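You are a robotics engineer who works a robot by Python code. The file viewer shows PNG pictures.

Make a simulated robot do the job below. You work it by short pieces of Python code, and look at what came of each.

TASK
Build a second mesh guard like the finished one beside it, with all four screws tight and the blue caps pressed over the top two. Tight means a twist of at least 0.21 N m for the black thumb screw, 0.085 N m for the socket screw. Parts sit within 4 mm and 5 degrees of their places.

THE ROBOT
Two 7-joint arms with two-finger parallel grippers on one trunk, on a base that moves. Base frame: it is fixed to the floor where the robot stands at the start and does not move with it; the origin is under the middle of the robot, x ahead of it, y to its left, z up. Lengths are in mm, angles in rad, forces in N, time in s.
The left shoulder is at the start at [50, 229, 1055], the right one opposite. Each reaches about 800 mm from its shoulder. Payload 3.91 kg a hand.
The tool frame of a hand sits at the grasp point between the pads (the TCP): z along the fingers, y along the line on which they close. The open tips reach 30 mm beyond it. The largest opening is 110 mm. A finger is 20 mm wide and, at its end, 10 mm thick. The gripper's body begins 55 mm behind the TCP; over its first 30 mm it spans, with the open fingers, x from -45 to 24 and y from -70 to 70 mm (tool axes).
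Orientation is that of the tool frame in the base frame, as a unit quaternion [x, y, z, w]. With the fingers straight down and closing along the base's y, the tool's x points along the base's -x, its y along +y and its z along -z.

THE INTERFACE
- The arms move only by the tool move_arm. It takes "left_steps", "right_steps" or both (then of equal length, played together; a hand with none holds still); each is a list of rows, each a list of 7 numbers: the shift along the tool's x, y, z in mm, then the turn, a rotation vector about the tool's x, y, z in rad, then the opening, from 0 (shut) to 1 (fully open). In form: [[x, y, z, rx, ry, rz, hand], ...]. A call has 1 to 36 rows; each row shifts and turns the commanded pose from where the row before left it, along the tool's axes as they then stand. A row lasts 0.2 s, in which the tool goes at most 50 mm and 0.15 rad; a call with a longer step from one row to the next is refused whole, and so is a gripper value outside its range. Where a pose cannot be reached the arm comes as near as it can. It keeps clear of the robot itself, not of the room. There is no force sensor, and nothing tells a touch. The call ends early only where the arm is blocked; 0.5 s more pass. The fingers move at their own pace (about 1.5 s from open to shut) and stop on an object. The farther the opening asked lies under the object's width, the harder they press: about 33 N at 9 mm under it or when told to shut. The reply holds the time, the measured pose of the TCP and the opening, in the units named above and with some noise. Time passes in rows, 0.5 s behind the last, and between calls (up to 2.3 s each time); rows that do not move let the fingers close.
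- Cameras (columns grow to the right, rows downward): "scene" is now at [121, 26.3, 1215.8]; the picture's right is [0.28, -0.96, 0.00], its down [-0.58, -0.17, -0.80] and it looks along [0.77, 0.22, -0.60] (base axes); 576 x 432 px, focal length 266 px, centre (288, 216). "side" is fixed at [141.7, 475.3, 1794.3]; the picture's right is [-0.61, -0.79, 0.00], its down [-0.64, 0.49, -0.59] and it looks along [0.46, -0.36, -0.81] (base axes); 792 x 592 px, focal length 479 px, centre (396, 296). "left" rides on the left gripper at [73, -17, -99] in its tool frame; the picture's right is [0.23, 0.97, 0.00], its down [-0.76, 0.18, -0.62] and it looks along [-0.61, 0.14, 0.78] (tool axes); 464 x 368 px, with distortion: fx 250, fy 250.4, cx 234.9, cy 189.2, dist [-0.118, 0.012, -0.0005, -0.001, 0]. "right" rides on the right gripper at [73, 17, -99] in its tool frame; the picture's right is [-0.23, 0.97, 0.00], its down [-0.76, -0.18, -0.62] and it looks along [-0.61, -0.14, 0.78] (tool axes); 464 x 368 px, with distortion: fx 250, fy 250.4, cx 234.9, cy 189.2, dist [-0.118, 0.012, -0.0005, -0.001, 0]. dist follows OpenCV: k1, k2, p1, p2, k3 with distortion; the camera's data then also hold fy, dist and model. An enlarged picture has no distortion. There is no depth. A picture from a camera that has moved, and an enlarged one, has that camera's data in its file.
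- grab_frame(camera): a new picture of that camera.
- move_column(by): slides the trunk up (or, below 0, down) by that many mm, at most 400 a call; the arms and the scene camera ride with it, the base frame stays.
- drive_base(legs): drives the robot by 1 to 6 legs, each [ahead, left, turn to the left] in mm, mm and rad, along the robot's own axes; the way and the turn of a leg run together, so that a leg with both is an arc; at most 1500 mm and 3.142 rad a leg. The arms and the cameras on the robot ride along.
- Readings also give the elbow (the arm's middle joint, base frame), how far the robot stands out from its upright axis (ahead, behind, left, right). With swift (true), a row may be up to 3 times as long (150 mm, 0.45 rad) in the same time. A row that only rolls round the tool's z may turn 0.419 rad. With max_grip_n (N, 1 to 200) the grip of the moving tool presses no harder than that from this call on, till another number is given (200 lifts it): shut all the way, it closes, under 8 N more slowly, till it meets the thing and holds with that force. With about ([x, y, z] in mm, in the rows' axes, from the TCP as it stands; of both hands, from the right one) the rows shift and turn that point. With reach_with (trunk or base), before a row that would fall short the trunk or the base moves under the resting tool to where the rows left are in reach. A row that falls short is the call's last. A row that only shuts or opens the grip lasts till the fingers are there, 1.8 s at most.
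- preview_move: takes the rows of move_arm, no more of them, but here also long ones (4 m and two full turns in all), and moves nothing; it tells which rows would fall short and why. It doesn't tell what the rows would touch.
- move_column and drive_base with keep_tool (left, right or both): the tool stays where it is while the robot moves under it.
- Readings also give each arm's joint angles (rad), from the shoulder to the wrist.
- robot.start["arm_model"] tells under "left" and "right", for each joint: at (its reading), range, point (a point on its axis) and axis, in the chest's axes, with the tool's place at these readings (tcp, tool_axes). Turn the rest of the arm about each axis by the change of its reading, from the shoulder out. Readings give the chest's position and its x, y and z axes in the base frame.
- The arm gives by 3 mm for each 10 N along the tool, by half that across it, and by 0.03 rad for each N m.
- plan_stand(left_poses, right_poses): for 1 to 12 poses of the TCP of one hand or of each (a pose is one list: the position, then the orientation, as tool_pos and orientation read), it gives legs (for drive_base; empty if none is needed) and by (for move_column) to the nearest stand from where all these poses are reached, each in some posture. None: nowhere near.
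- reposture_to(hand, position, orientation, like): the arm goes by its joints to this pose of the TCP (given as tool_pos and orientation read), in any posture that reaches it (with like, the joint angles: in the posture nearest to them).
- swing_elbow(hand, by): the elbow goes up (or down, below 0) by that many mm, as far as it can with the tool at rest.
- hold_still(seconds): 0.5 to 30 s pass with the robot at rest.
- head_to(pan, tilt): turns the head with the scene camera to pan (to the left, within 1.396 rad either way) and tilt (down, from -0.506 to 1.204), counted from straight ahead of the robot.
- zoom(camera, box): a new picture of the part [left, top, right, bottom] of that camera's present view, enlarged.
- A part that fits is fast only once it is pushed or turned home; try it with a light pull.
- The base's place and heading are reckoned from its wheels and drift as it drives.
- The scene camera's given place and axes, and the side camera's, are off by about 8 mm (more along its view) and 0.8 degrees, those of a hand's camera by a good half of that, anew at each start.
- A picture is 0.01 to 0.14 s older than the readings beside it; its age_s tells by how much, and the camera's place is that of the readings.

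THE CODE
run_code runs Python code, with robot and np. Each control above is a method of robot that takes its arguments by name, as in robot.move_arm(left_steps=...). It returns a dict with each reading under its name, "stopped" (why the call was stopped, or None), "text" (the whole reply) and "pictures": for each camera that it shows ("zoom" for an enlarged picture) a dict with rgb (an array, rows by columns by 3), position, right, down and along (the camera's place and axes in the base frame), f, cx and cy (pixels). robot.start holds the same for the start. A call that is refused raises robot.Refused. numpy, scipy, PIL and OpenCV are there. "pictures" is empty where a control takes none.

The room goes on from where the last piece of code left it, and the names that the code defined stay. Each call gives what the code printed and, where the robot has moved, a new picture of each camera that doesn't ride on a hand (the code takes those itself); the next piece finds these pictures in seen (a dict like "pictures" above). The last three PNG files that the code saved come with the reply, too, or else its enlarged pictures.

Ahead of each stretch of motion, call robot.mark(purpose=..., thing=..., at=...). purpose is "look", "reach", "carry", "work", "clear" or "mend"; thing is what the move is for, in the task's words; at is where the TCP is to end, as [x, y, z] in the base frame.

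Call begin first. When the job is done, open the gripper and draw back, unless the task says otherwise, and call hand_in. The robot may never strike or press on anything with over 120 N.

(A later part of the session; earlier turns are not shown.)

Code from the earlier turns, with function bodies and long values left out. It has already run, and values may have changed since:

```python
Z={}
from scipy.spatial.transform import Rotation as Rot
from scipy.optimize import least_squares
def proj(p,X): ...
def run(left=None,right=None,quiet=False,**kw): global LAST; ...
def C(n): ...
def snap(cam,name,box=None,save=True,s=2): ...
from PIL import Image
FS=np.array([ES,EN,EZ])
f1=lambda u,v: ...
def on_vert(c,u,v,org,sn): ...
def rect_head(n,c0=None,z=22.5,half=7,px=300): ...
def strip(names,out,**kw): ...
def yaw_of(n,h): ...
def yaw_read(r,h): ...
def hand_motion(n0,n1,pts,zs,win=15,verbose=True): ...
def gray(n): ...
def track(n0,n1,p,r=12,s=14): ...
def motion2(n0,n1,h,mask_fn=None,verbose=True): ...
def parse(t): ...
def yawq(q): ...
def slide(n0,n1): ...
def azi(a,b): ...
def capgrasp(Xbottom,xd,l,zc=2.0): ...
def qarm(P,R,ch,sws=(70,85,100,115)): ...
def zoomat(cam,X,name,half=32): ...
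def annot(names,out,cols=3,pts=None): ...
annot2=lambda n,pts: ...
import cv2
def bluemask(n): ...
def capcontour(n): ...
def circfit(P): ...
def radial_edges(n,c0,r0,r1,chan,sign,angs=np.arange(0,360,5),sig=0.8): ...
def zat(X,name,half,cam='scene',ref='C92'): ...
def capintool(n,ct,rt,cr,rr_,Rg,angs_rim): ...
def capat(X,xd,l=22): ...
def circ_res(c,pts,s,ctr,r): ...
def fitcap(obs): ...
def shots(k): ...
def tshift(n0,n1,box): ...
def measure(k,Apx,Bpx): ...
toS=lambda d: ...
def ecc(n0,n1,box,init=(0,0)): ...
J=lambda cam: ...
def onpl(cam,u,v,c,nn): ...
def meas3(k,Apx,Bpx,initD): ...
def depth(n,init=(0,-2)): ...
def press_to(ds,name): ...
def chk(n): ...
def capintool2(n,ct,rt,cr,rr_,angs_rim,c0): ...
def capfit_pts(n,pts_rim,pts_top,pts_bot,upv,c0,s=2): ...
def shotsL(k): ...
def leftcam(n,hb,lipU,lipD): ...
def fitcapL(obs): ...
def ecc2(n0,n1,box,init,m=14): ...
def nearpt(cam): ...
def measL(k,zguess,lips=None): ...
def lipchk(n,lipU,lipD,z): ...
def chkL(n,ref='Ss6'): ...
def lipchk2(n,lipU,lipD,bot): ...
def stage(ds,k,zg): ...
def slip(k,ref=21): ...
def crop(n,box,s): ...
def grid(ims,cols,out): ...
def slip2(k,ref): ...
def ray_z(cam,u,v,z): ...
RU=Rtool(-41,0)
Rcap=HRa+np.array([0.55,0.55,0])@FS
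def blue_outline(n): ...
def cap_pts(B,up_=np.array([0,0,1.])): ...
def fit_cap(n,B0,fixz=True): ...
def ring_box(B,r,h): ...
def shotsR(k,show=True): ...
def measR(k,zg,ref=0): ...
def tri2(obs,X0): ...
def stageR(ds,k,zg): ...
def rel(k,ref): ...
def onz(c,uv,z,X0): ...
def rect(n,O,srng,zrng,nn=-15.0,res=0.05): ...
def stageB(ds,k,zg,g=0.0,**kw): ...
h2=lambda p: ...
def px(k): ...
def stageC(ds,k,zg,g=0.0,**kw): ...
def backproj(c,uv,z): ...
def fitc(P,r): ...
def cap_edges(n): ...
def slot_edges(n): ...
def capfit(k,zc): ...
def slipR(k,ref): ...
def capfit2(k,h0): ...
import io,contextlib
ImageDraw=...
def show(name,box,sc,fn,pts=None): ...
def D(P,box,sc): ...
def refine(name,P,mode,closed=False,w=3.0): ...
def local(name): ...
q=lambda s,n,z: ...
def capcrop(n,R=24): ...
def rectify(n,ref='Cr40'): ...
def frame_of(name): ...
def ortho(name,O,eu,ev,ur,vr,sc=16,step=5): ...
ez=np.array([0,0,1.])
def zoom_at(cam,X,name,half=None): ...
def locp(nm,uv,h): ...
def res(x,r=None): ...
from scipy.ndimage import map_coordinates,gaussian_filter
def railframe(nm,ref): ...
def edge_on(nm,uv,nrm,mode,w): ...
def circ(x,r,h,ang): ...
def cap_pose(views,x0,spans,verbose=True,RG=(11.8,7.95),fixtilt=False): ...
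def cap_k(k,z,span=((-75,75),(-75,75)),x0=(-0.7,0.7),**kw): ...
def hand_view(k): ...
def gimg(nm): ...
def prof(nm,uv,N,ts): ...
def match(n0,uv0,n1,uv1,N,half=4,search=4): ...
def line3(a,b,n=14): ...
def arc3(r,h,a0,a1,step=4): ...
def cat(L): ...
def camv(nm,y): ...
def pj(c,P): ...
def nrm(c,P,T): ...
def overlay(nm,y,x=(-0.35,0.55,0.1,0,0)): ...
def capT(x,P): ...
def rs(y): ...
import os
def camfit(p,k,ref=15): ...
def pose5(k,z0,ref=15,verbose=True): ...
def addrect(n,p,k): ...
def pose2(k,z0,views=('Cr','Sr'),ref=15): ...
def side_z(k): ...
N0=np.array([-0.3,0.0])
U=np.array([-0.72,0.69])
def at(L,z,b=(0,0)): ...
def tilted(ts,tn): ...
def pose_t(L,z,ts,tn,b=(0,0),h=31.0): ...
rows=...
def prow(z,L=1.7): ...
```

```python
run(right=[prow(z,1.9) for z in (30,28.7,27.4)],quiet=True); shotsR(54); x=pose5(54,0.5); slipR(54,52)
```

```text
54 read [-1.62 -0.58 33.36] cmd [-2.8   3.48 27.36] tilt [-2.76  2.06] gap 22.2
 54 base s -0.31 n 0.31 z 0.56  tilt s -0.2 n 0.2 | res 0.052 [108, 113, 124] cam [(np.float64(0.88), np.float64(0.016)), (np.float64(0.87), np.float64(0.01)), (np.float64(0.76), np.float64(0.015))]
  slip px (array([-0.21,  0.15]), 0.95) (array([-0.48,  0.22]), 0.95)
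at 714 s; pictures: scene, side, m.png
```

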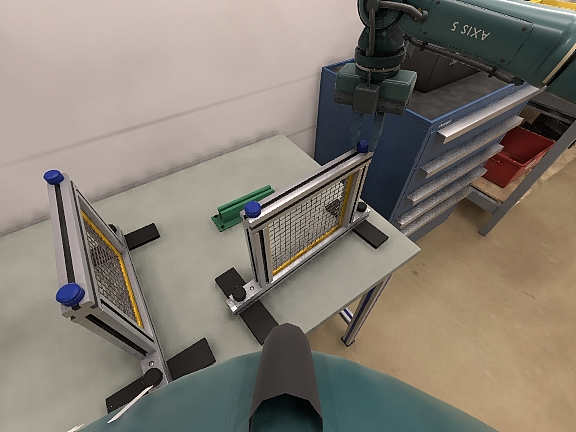

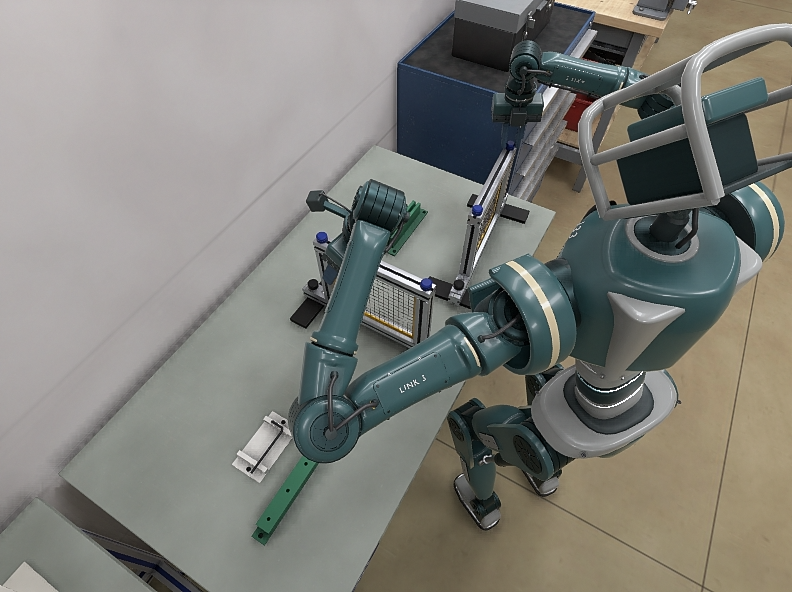

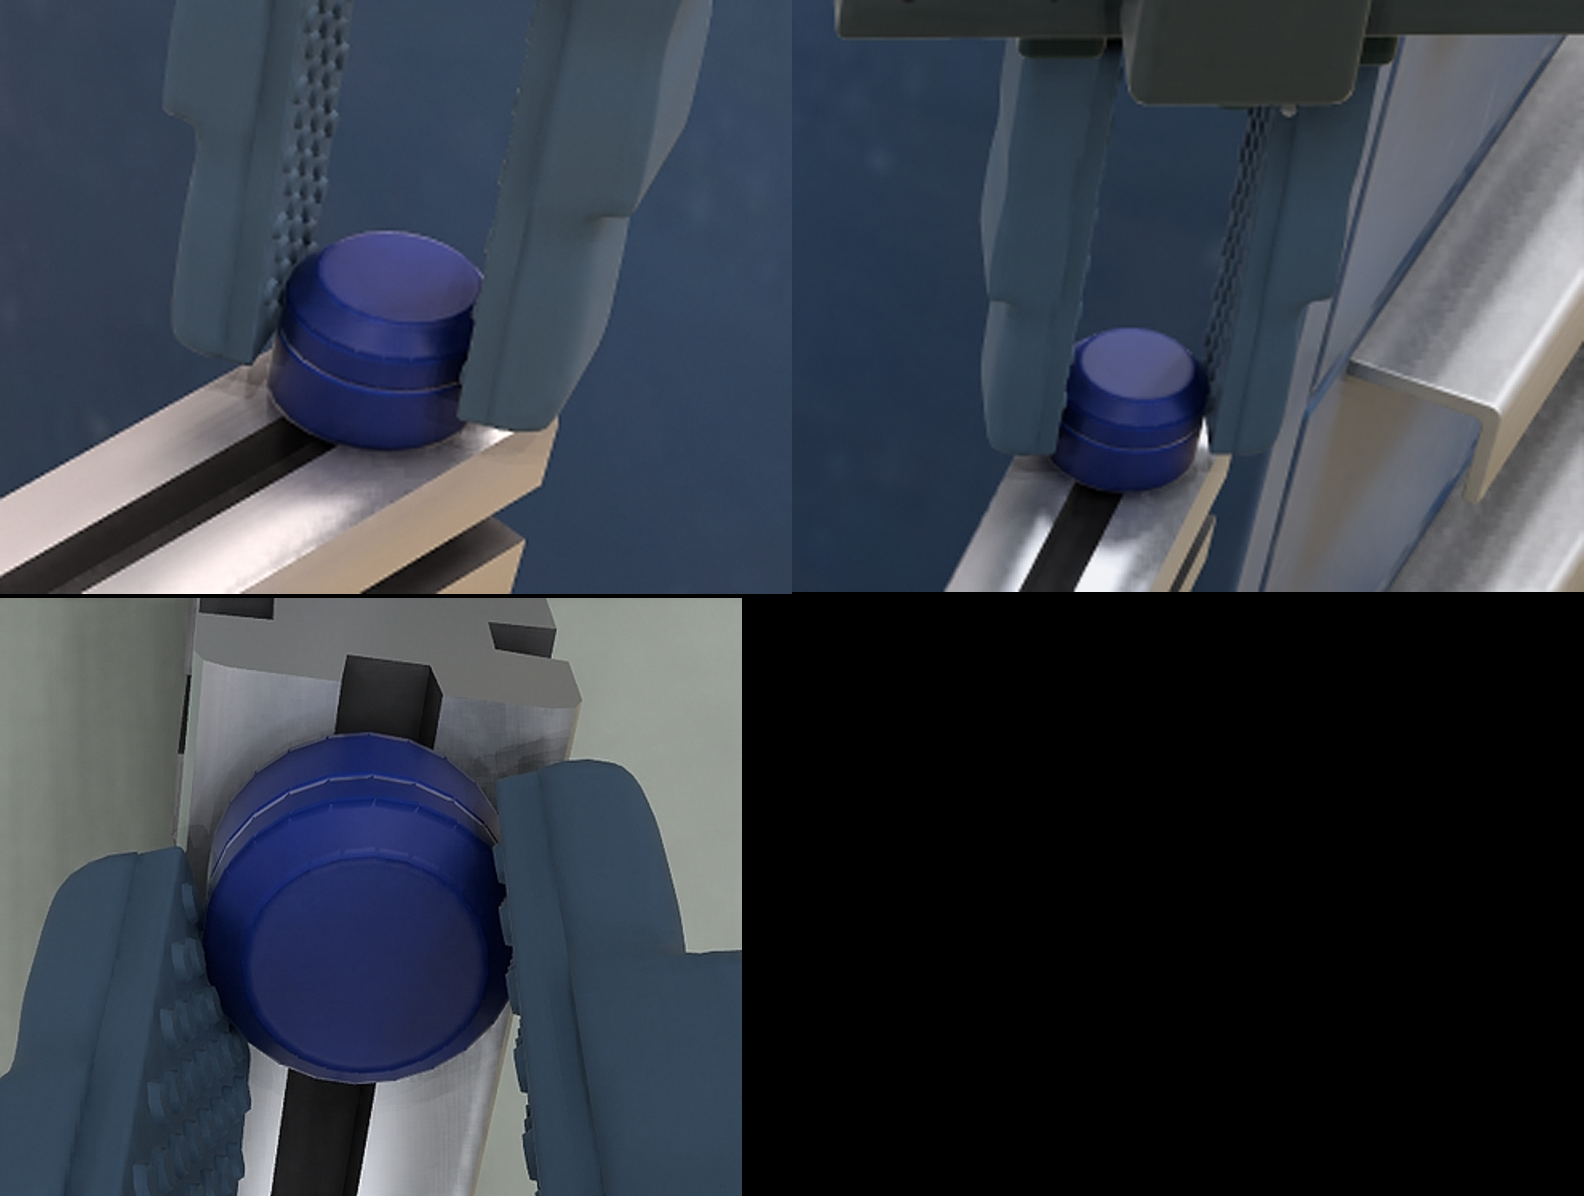

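```python
run(right=[prow(29,1.3),prow(31.5,0.7),prow(34,0.3),prow(35.4,0.2),prow(36.1,0.2)],quiet=True); shotsR(55); x=pose5(55,0.6); px(55); px(54)
```

```text
55 read [-1.08 -0.4  34.04] cmd [-1.58  1.35 36.06] tilt [-2.55  2.09] gap 22.2
 55 base s -0.29 n 0.31 z 0.56  tilt s -0.0 n 0.3 | res 0.054 [111, 113, 122] cam [(np.float64(0.89), np.float64(0.007)), (np.float64(0.87), np.float64(0.011)), (np.float64(0.75), np.float64(0.012))]
  px 55 body [-23.5  21.8] tipL [-4.8  9.3] cap [-6.1  5.8]
  px 54 body [-24.  24.] tipL [-4.9  9.9] cap [-6.3  6.2]
at 715 s; pictures: scene, side, m.png
```

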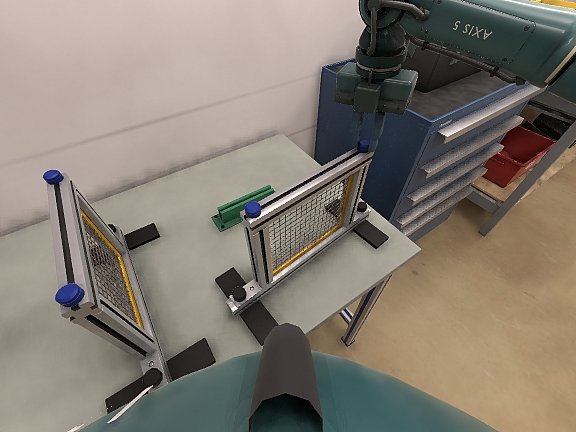

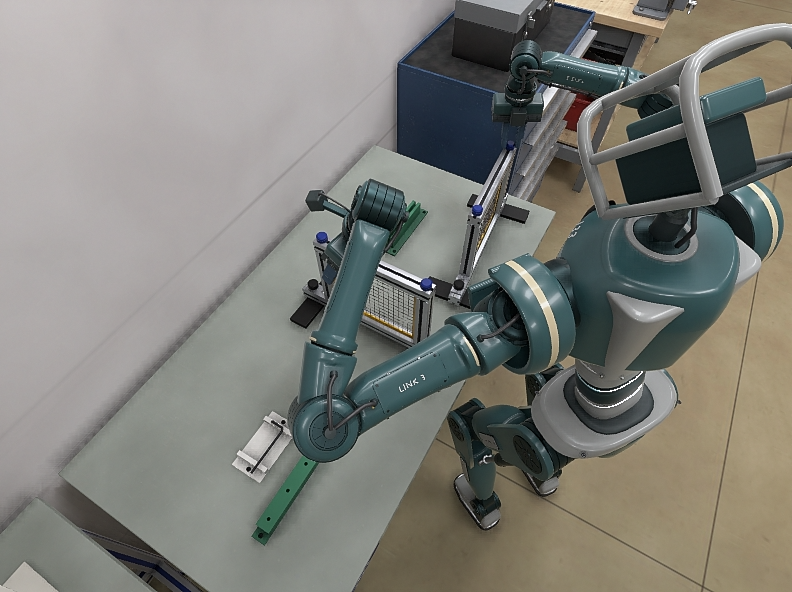

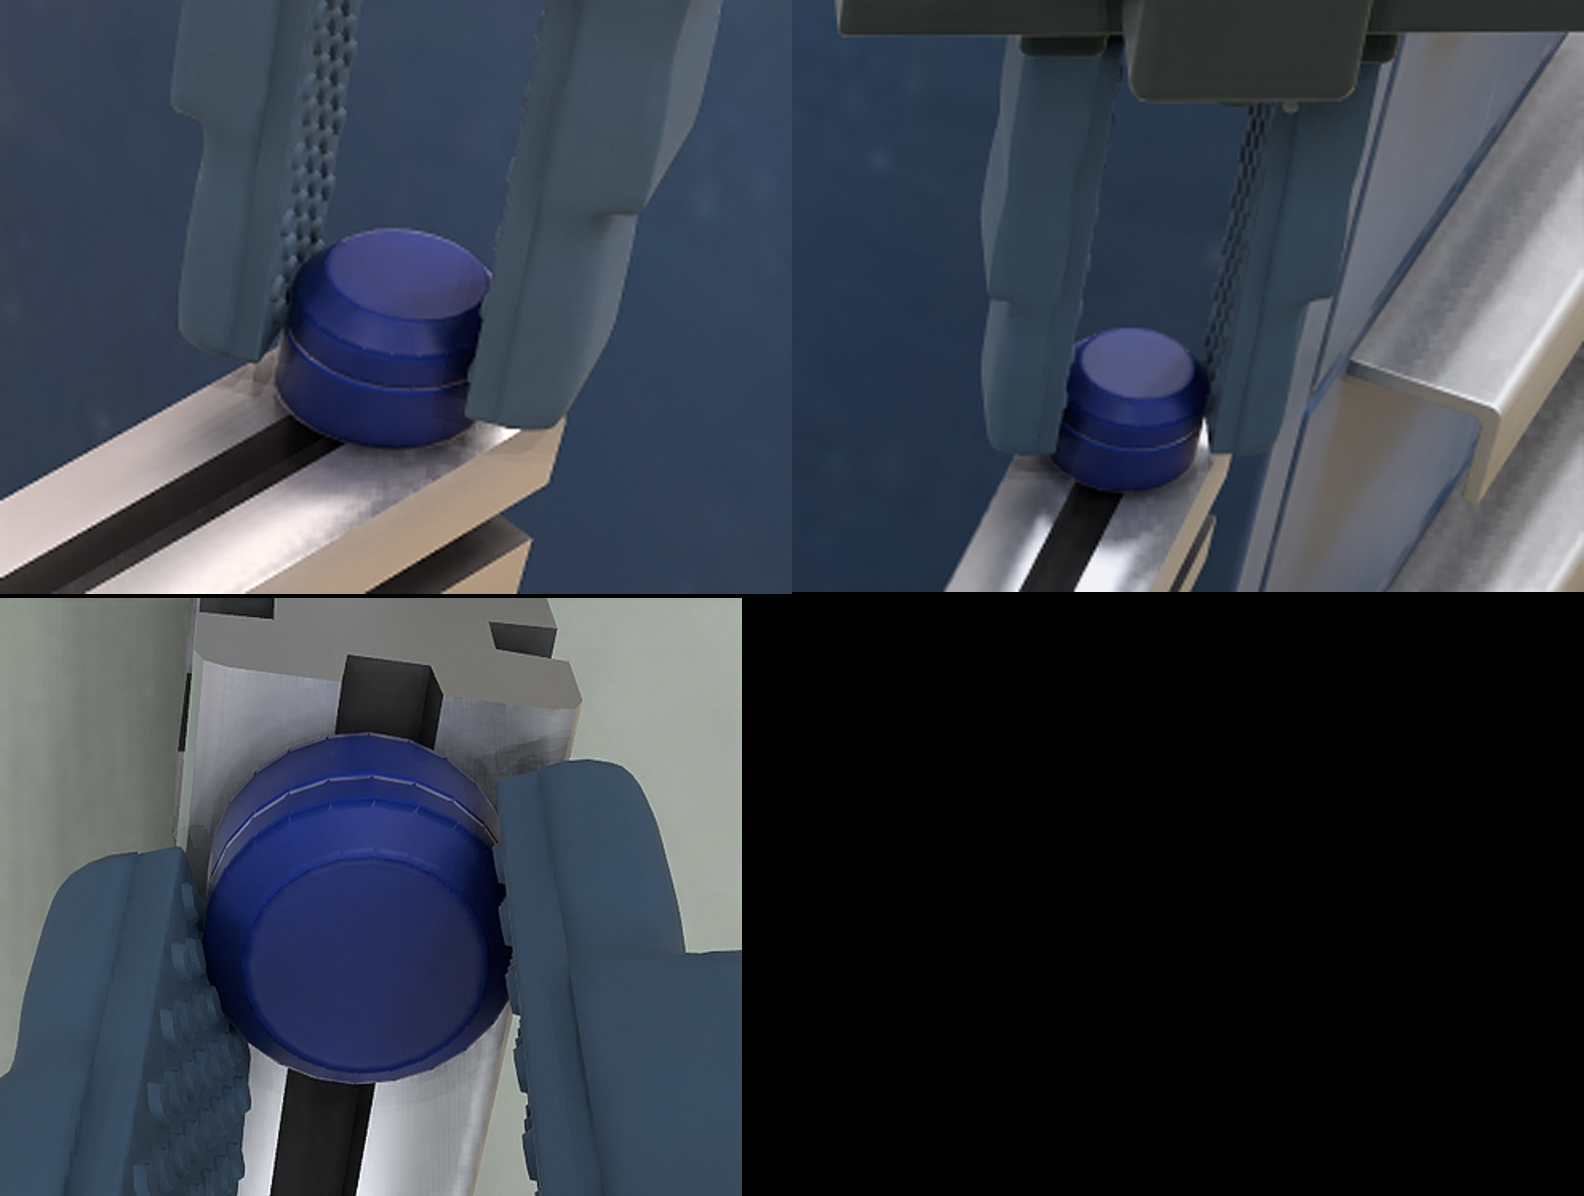

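```python
def rail_edges(sg):
    """edges of a rail's end in its own frame (s inward); third item: 3-D direction to the dark side. sg: the side of the camera"""
    L=[]
    def add(a,b,dark,n=14,tag=''): P,T=line3(a,b,n); L.append((P,T,np.tile(np.array(dark,float),(n,1)),tag))
    for e in (1,-1):
        add((36,e*3.8,0),(62,e*3.8,0),(0,-e,0),20,'top')
        add((0,e*10,-11.55),(0,e*14,-11.27),(0,0,-1),8,'end'); add((0,e*10,-18.45),(0,e*14,-18.73),(0,0,1),8,'end')
        add((0,e*9,-12.6),(0,e*9,-17.4),(0,e,0),8,'end')
        add((0,e*3.72,-1),(0,e*3.42,-5),(0,-e,0),8,'end'); add((0,e*3.72,-29),(0,e*3.42,-25),(0,-e,0),8,'end')
    add((0,-2.4,-6),(0,2.4,-6),(0,0,1),10,'end'); add((0,-2.4,-24),(0,2.4,-24),(0,0,-1),10,'end')
    add((3,sg*15,-11.2),(50,sg*15,-11.2),(0,0,-1),24,'side'); add((3,sg*15,-18.8),(50,sg*15,-18.8),(0,0,1),24,'side')
    return [np.concatenate([l[i] for l in L]) for i in range(3)]
def edge_find(g,uv,N,w,sign=-1):
    ts=np.arange(-w,w+.01,0.1); v=map_coordinates(g,[uv[:,None,1]+ts*N[:,None,1],uv[:,None,0]+ts*N[:,None,0]],order=3,mode='nearest'); d=sign*np.gradient(v,axis=1)*10
    i=d.argmax(1); return ts[i],d.max(1),(i>0)&(i<len(ts)-1)
def fit_rail(nm,O,d,draw=False):
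    c=C(nm); g=gaussian_filter(Z[nm]['rgb'].astype(float).mean(2),0.7); H,W=g.shape
    def fr(y): 
        dd=Rot.from_rotvec([0,0,np.radians(y[3])]).as_matrix()@d; return O+y[:3],np.array([dd,np.cross(ez,dd),ez])
    sg=np.sign((np.array(c['position'])-O)@np.cross(ez,d)); P,T,K=rail_edges(sg); y=np.zeros(5); sc=c['f']/np.linalg.norm(np.array(c['position'])-O)
    for w in (3.5,2.2,1.6):
        o,F=fr(y); uv=proj(c,o+P@F); t=proj(c,o+(P+.1*T)@F)-uv; t/=np.linalg.norm(t,axis=1)[:,None]; N=np.c_[-t[:,1],t[:,0]]
        N*=np.sign(((proj(c,o+(P+.1*K)@F)-uv)*N).sum(1))[:,None]
        e,st,ok=edge_find(g,uv,N,w); ok&=(st>6)&(uv.min(1)>6)&(uv[:,0]<W-6)&(uv[:,1]<H-6); tg=uv+e[:,None]*N
        def res(y): o,F=fr(y); return np.r_[(((proj(c,o+P@F)-tg)*N).sum(1)+y[4])[ok]/sc,0.3*y[2]]
        so=least_squares(res,y,loss='soft_l1',f_scale=0.05); y=so.x
    print('  ',nm,'rail',y.round(2),'n',ok.sum(),'res %.3f'%np.median(np.abs(so.fun)),'px/mm %.1f'%sc); o,F=fr(y); return o,F,tg[ok]
def profile_pts(pr):
    r,rt,ht,hs=pr; f=0.4
    return np.array([(r-f,0),(r-0.3*f,0.3*f),(r,f),(r,hs),(rt,ht)])
def sil_dist(c,o,F,x,pr,uv):
    """signed px distance of points uv from the cap's outline"""
    a=np.radians(np.arange(0,360,3.)); P=np.concatenate([np.c_[r*np.cos(a),r*np.sin(a),0*a+h] for r,h in profile_pts(pr)])
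    Q=proj(c,o+(capT(x,P)+[15,0,0])@F); from scipy.spatial import ConvexHull; E=ConvexHull(Q).equations; D_=uv@E[:,:2].T+E[:,2]; i=D_.argmax(1); return D_.max(1),E[i,:2],Q[ConvexHull(Q).vertices]
def outline(nm,o,F,x,pr):
    c=C(nm); a=Z[nm]['rgb'].astype(float); g=gaussian_filter(a[...,2]-0.5*(a[...,0]+a[...,1]),0.7)
    hull=sil_dist(c,o,F,x,pr,np.zeros((1,2)))[2]; hull=np.r_[hull,hull[:1]]; L=np.r_[0,np.cumsum(np.linalg.norm(np.diff(hull,axis=0),axis=1))]; t=np.linspace(0,L[-1],160,endpoint=False)
    uv=np.c_[np.interp(t,L,hull[:,0]),np.interp(t,L,hull[:,1])]; N=sil_dist(c,o,F,x,pr,uv)[1]; e,st,ok=edge_find(g,uv,N,3.5); ok&=st>4
    return (uv+e[:,None]*N)[ok]
SETS={'model':('M1','M4'),'left':('M3','M6')}; RF={}; OL={}; pr0=np.array([11.85,9.1,15.2,11.9])
for key,names in SETS.items():
    for nm in names:
        O,d,n=frame_of(nm); RF[nm]=fit_rail(nm,O,d); OL[nm]=outline(nm,*RF[nm][:2],np.zeros(5),pr0)
def resall(w):
    out=[]
    for i,(key,names) in enumerate(SETS.items()):
        for nm in names:
            c=C(nm); sc=c['f']/np.linalg.norm(np.array(c['position'])-RF[nm][0]); out.append(sil_dist(c,*RF[nm][:2],np.r_[w[4+3*i:7+3*i],0,0],w[:4],OL[nm])[0]/sc)
    return np.concatenate(out)
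so=least_squares(resall,np.r_[pr0,np.zeros(6)],loss='soft_l1',f_scale=0.08,diff_step=None); print('profile',so.x[:4].round(2),'model',so.x[4:7].round(2),'left',so.x[7:].round(2),'res',np.median(np.abs(so.fun)).round(3))
PR=so.x[:4]
W_=Image.new('RGB',(1600,1400))
for i,nm in enumerate(('M1','M4','M3','M6')):
    u,v=proj(C(nm),RF[nm][0]+RF[nm][1][0]*8-ez*8)[0]; sc=C(nm)['f']/np.linalg.norm(np.array(C(nm)['position'])-RF[nm][0]); R_=sc*(40 if nm=='M1' else 30); box=(int(u-R_),int(v-R_*0.875),int(u+R_),int(v+R_*0.875))
    show(nm,box,800/(box[2]-box[0]),'t.png',[(RF[nm][2],(255,0,0)),(OL[nm],(255,255,0))]); W_.paste(Image.open('t.png'),((i%2)*800,(i//2)*700))
os.remove('t.png'); W_.save('o.png')
```

```text
M1 rail [-0.06  0.   -0.02 -0.    0.01] n 181 res 0.029 px/mm 4.0
   M4 rail [-0.05  0.04  0.02 -0.04  0.05] n 187 res 0.020 px/mm 3.0
   M3 rail [ 0.32  0.13 -0.41  0.    0.04] n 188 res 0.016 px/mm 4.0
   M6 rail [-0.37  0.64  0.1   0.01  0.06] n 182 res 0.024 px/mm 2.6
profile [11.83  9.6  14.17 11.81] model [-0.03 -0.08  0.18] left [-0.12 -0.36  0.08] res 0.046
at 715 s; pictures: o.png
```

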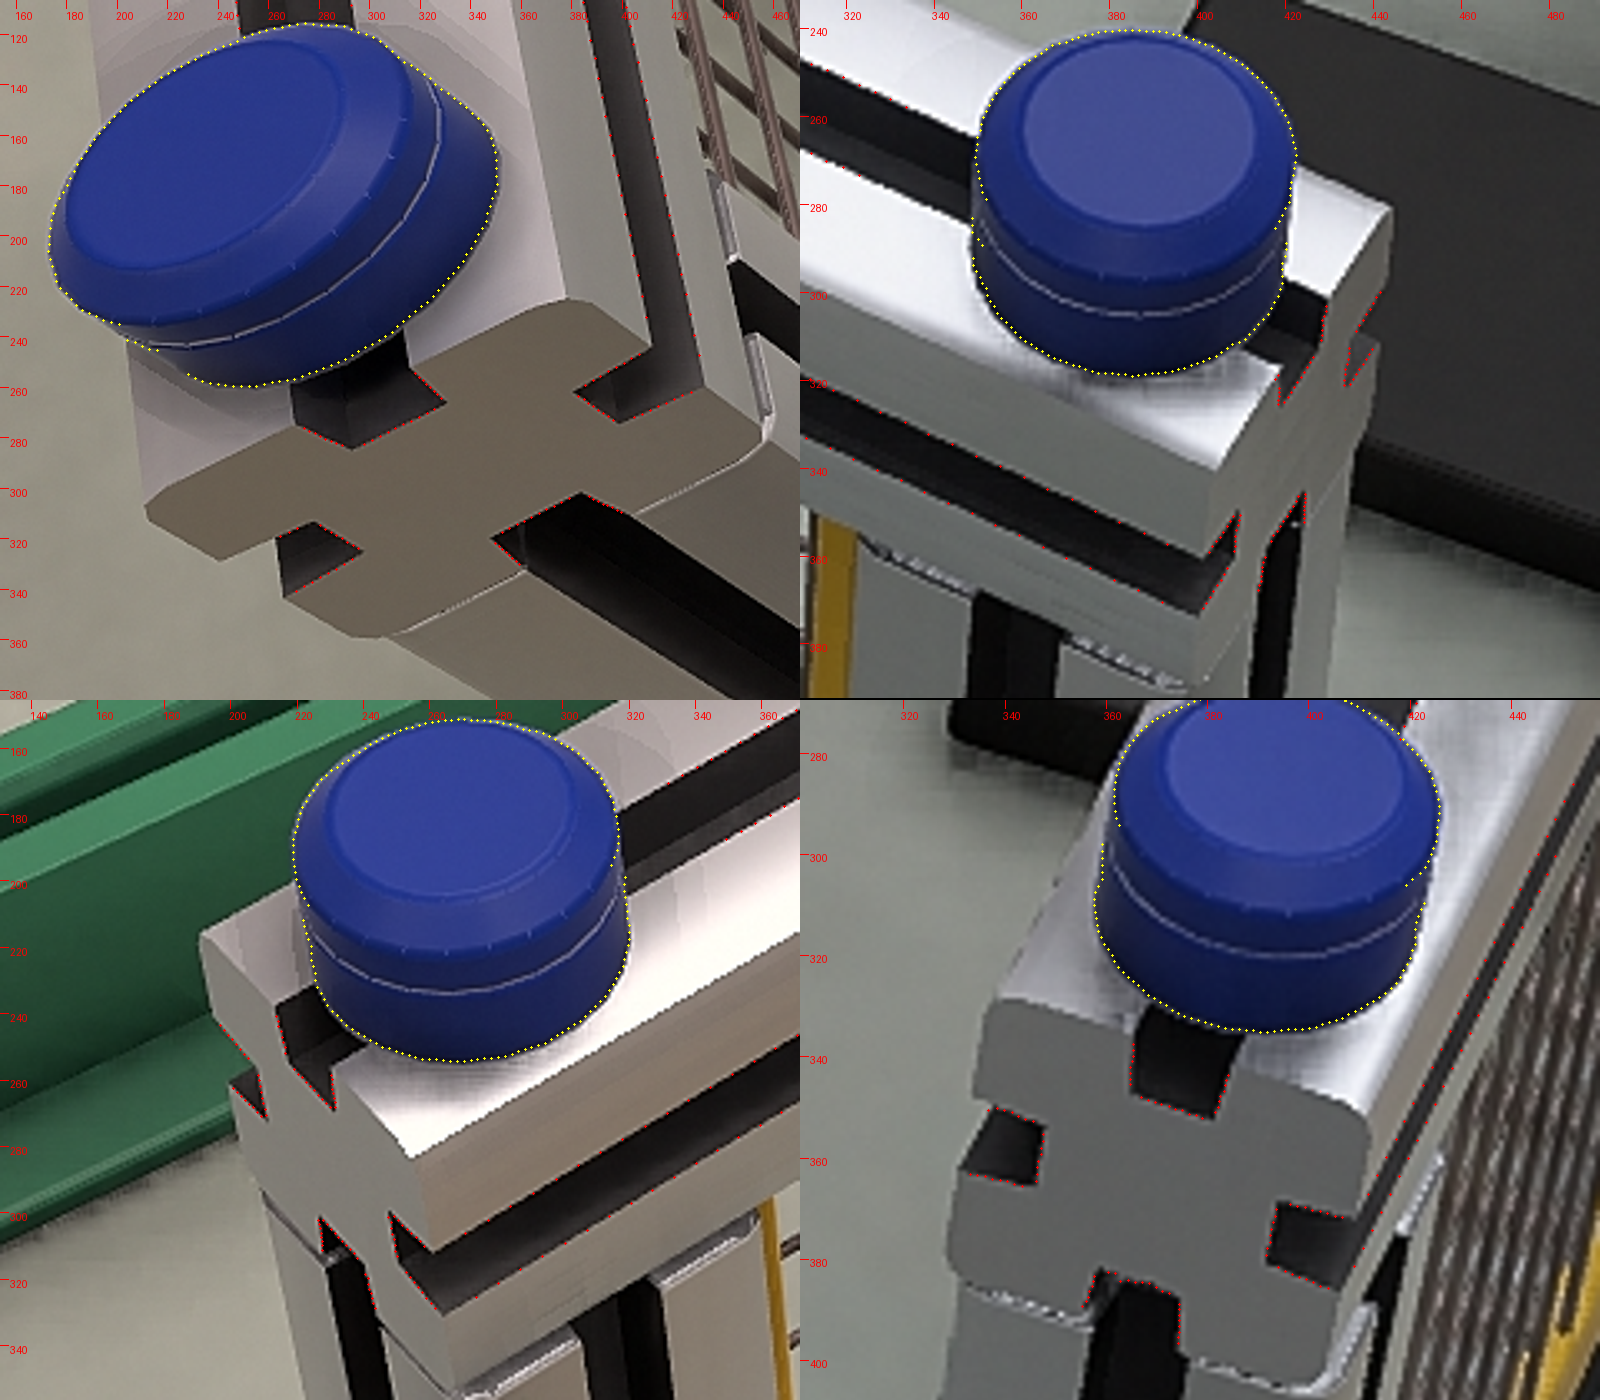

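```python
for key,names in SETS.items():
    vs=[(nm,RF[nm][0]+15*RF[nm][1][0],RF[nm][1]) for nm in names]
    print(key,'groove upright',cap_pose(vs,[0,0,0,0,0],[(-70,70)]*2,fixtilt=True),'\n     free',cap_pose(vs,[0,0,0,0,0],[(-70,70)]*2)[:2])
    for tl in (False,True):
        def r(w): return np.concatenate([sil_dist(C(nm),*RF[nm][:2],np.r_[w,0,0][:5],PR,OL[nm])[0]/(C(nm)['f']/np.linalg.norm(np.array(C(nm)['position'])-RF[nm][0])) for nm in names])
        so=least_squares(r,np.zeros(5 if tl else 3),loss='soft_l1',f_scale=0.08); print('     outline',so.x.round(2))
# more samples of the same views, with other crops
res_={}
for j,(du,dv) in enumerate(((3.3,-2.1),(-4.6,3.7),(1.7,5.2))):
    for src,cam,box in (('M1','scene',(26,264,122,336)),('M4','side',(362,238,494,337)),('M3','scene',(208,176,304,248)),('M6','side',(412,160,544,259))):
        nm=src+'_%d'%j; snap(cam,nm,np.array(box)+[du,dv,du,dv],save=False)
        with contextlib.redirect_stdout(io.StringIO()):
            O=RF[src][0]; d=RF[src][1][0]
            # the trunk may have swayed: seed by the picture shift
            Z['tmp']={'rgb':cv2.warpPerspective(Z[nm]['rgb'],cv2.getPerspectiveTransform(*[proj(C(a),np.array([O+20*i*d+20*k*ez for i,k in((-1,-1),(1,-1),(1,1),(-1,1))])).astype('f4') for a in (nm,src)]),Z[src]['rgb'].shape[1::-1])}
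            u,v=proj(C(src),O-ez*10)[0].astype(int); sh=ecc2(src,'tmp',(u-40,v-40,u+40,v+40),(0,0),m=14)[0]
            O2=backproj(C(src),proj(C(src),O)+sh,O[2])[0]; RF[nm]=fit_rail(nm,O2,d)
        OL[nm]=outline(nm,*RF[nm][:2],np.zeros(5),PR)
    for key,names in SETS.items():
        names=[n+'_%d'%j for n in names]
        def r(w): return np.concatenate([sil_dist(C(nm),*RF[nm][:2],np.r_[w,0,0][:5],PR,OL[nm])[0]/(C(nm)['f']/np.linalg.norm(np.array(C(nm)['position'])-RF[nm][0])) for nm in names])
        vs=[(nm,RF[nm][0]+15*RF[nm][1][0],RF[nm][1]) for nm in names]
        print(j,key,'outline',least_squares(r,np.zeros(3),loss='soft_l1',f_scale=0.08).x.round(2),'groove',cap_pose(vs,[0,0,0,0,0],[(-70,70)]*2,fixtilt=True)[1].round(2))
```

```text
model groove upright (array([ 0.01, -0.06,  0.04,  0.  ,  0.  ]), array([ 0.01, -0.06,  0.04]), np.float64(0.08708456132691061)) 
     free (array([ 0.21,  0.06,  0.08, -0.81, -0.43]), array([ 0.1 , -0.  ,  0.07]))
     outline [-0.03 -0.08  0.18]
     outline [-0.07 -0.12  0.18  0.4   0.34]
left groove upright (array([-0.12, -0.38,  0.02,  0.  ,  0.  ]), array([-0.12, -0.38,  0.02]), np.float64(0.15257743560293785)) 
     free (array([-0.05, -0.23,  0.05, -0.32, -0.6 ]), array([-0.1 , -0.31,  0.05]))
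     outline [-0.12 -0.36  0.08]
     outline [-0.14 -0.41  0.08  0.19  0.4 ]
0 model outline [ 0.   -0.07  0.16] groove [ 0.03 -0.05  0.01]
0 left outline [-0.12 -0.35  0.07] groove [-0.12 -0.35 -0.01]
1 model outline [-0.02 -0.07  0.18] groove [ 0.03 -0.05  0.03]
1 left outline [-0.14 -0.37  0.09] groove [-0.12 -0.36 -0.02]
2 model outline [-0.03 -0.09  0.19] groove [ 0.02 -0.07  0.04]
2 left outline [-0.13 -0.38  0.1 ] groove [-0.12 -0.37  0.  ]
at 715 s; pictures: 1702_zoom.png, 1703_zoom.png, 1704_zoom.png
```

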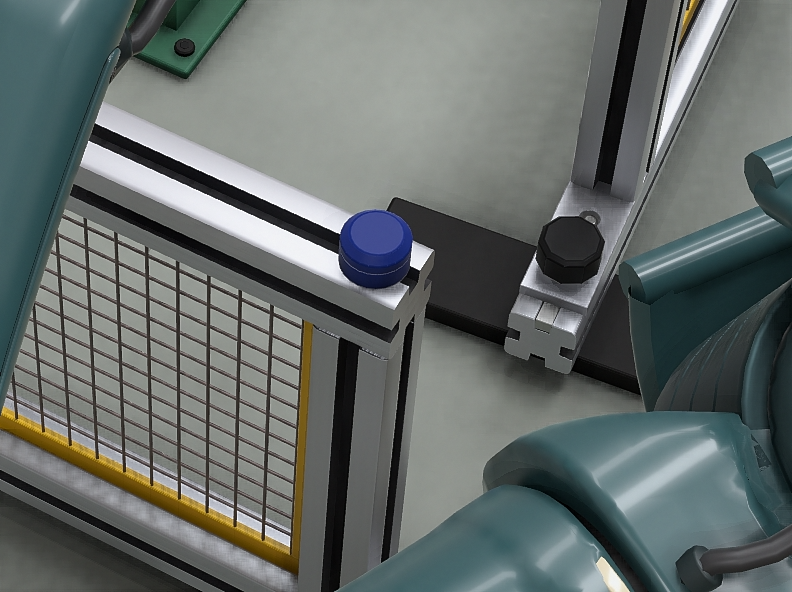

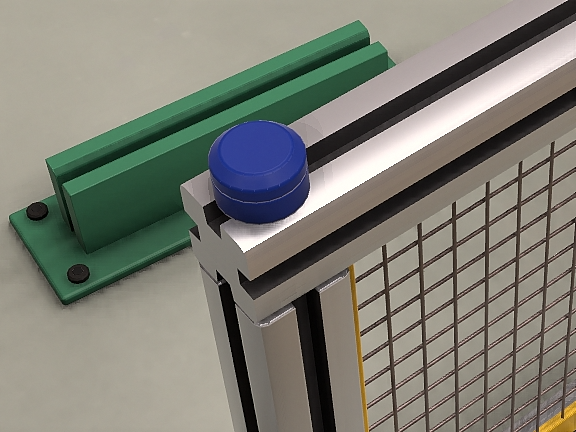

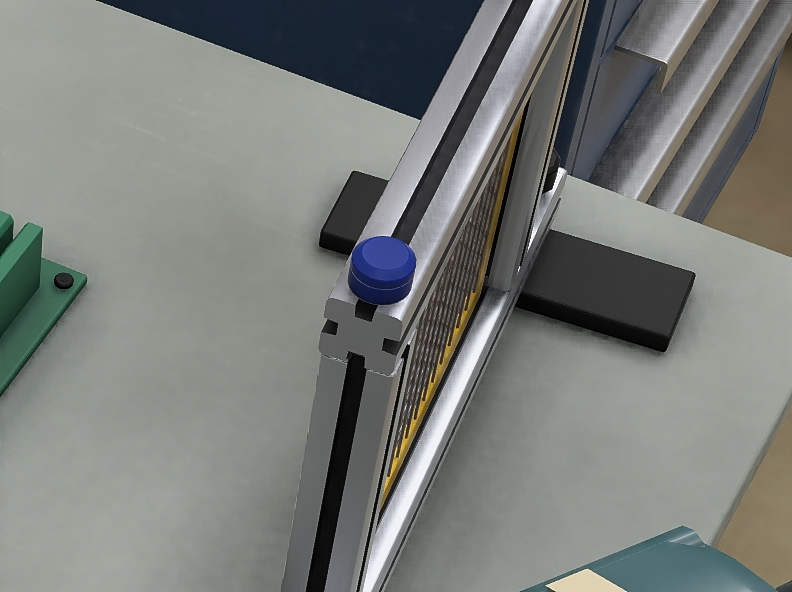

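```python
ims=[]
for k in (24,25,26,27,28):
    ims+= [Image.fromarray(Z['Ss%d'%k]['rgb']).resize((528,395))]
    ImageDraw.Draw(ims[-1]).text((5,5),'S%d'%k,fill=(255,255,0))
for k in (24,25,26,27,28):
    ims+= [Image.fromarray(Z['Ls%d'%k]['rgb']).resize((490,395))]
    ImageDraw.Draw(ims[-1]).text((5,5),'L%d'%k,fill=(255,255,0))
grid([ims[2],ims[3],ims[4],ims[7],ims[8],ims[9],ims[0],ims[5],ims[6]],3,'o.png')
```

```text
at 715 s; pictures: o.png
```

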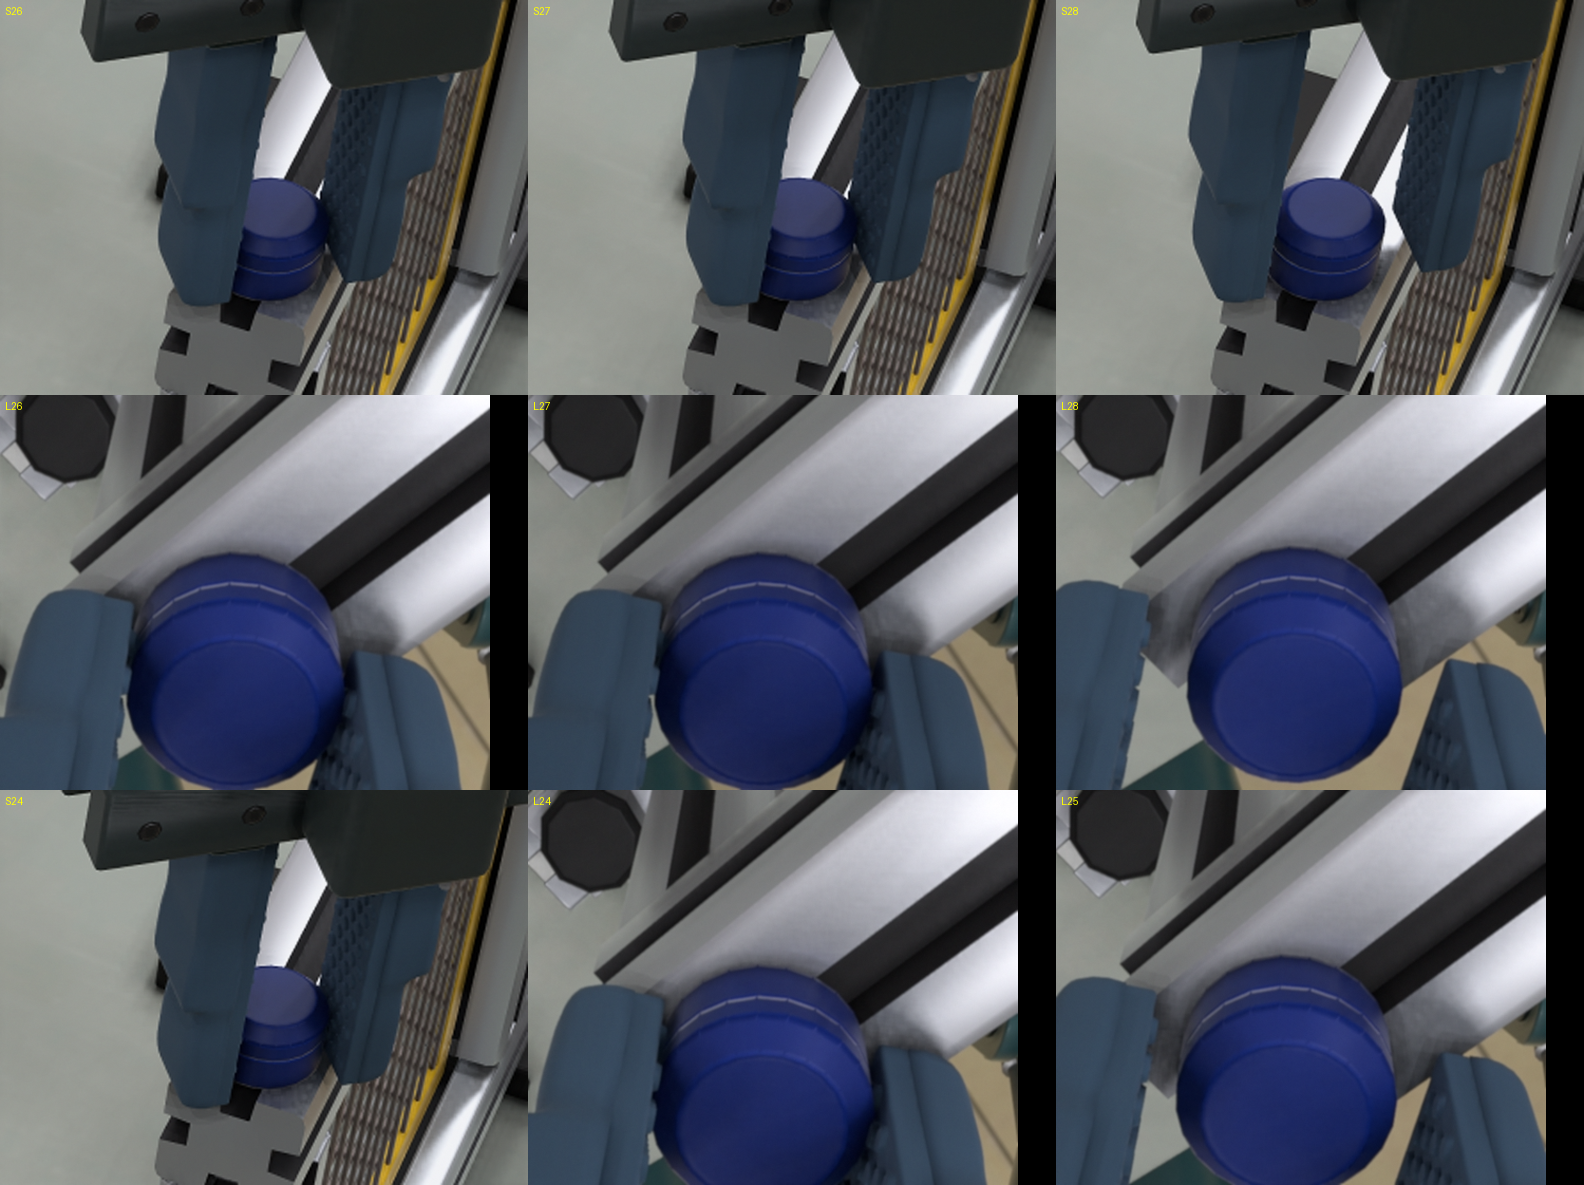

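```python
robot.mark(purpose='clear',thing='let go of the right blue cap',at=[float(v) for v in prow(36.3,0.2)[0]])
P_,R_,_=prow(36.3,0.2)
run(right=[(P_,R_,0.0),(P_,R_,0.30)],quiet=True); shotsR(56); x=pose5(56,0.5); px(56)
```

```text
56 read [-1.15  1.65 34.09] cmd [-1.58  1.33 36.26] tilt [-2.18  2.46] gap 33.0
 56 base s -0.32 n 0.30 z 0.57  tilt s -0.1 n 0.2 | res 0.059 [120, 118, 126] cam [(np.float64(1.0), np.float64(0.012)), (np.float64(0.87), np.float64(0.009)), (np.float64(0.78), np.float64(0.015))]
  px 56 body [ 6. 24.] tipL [ 11.7 -23.5] cap [-5.9  6. ]
at 716 s; pictures: scene, side, m.png
```

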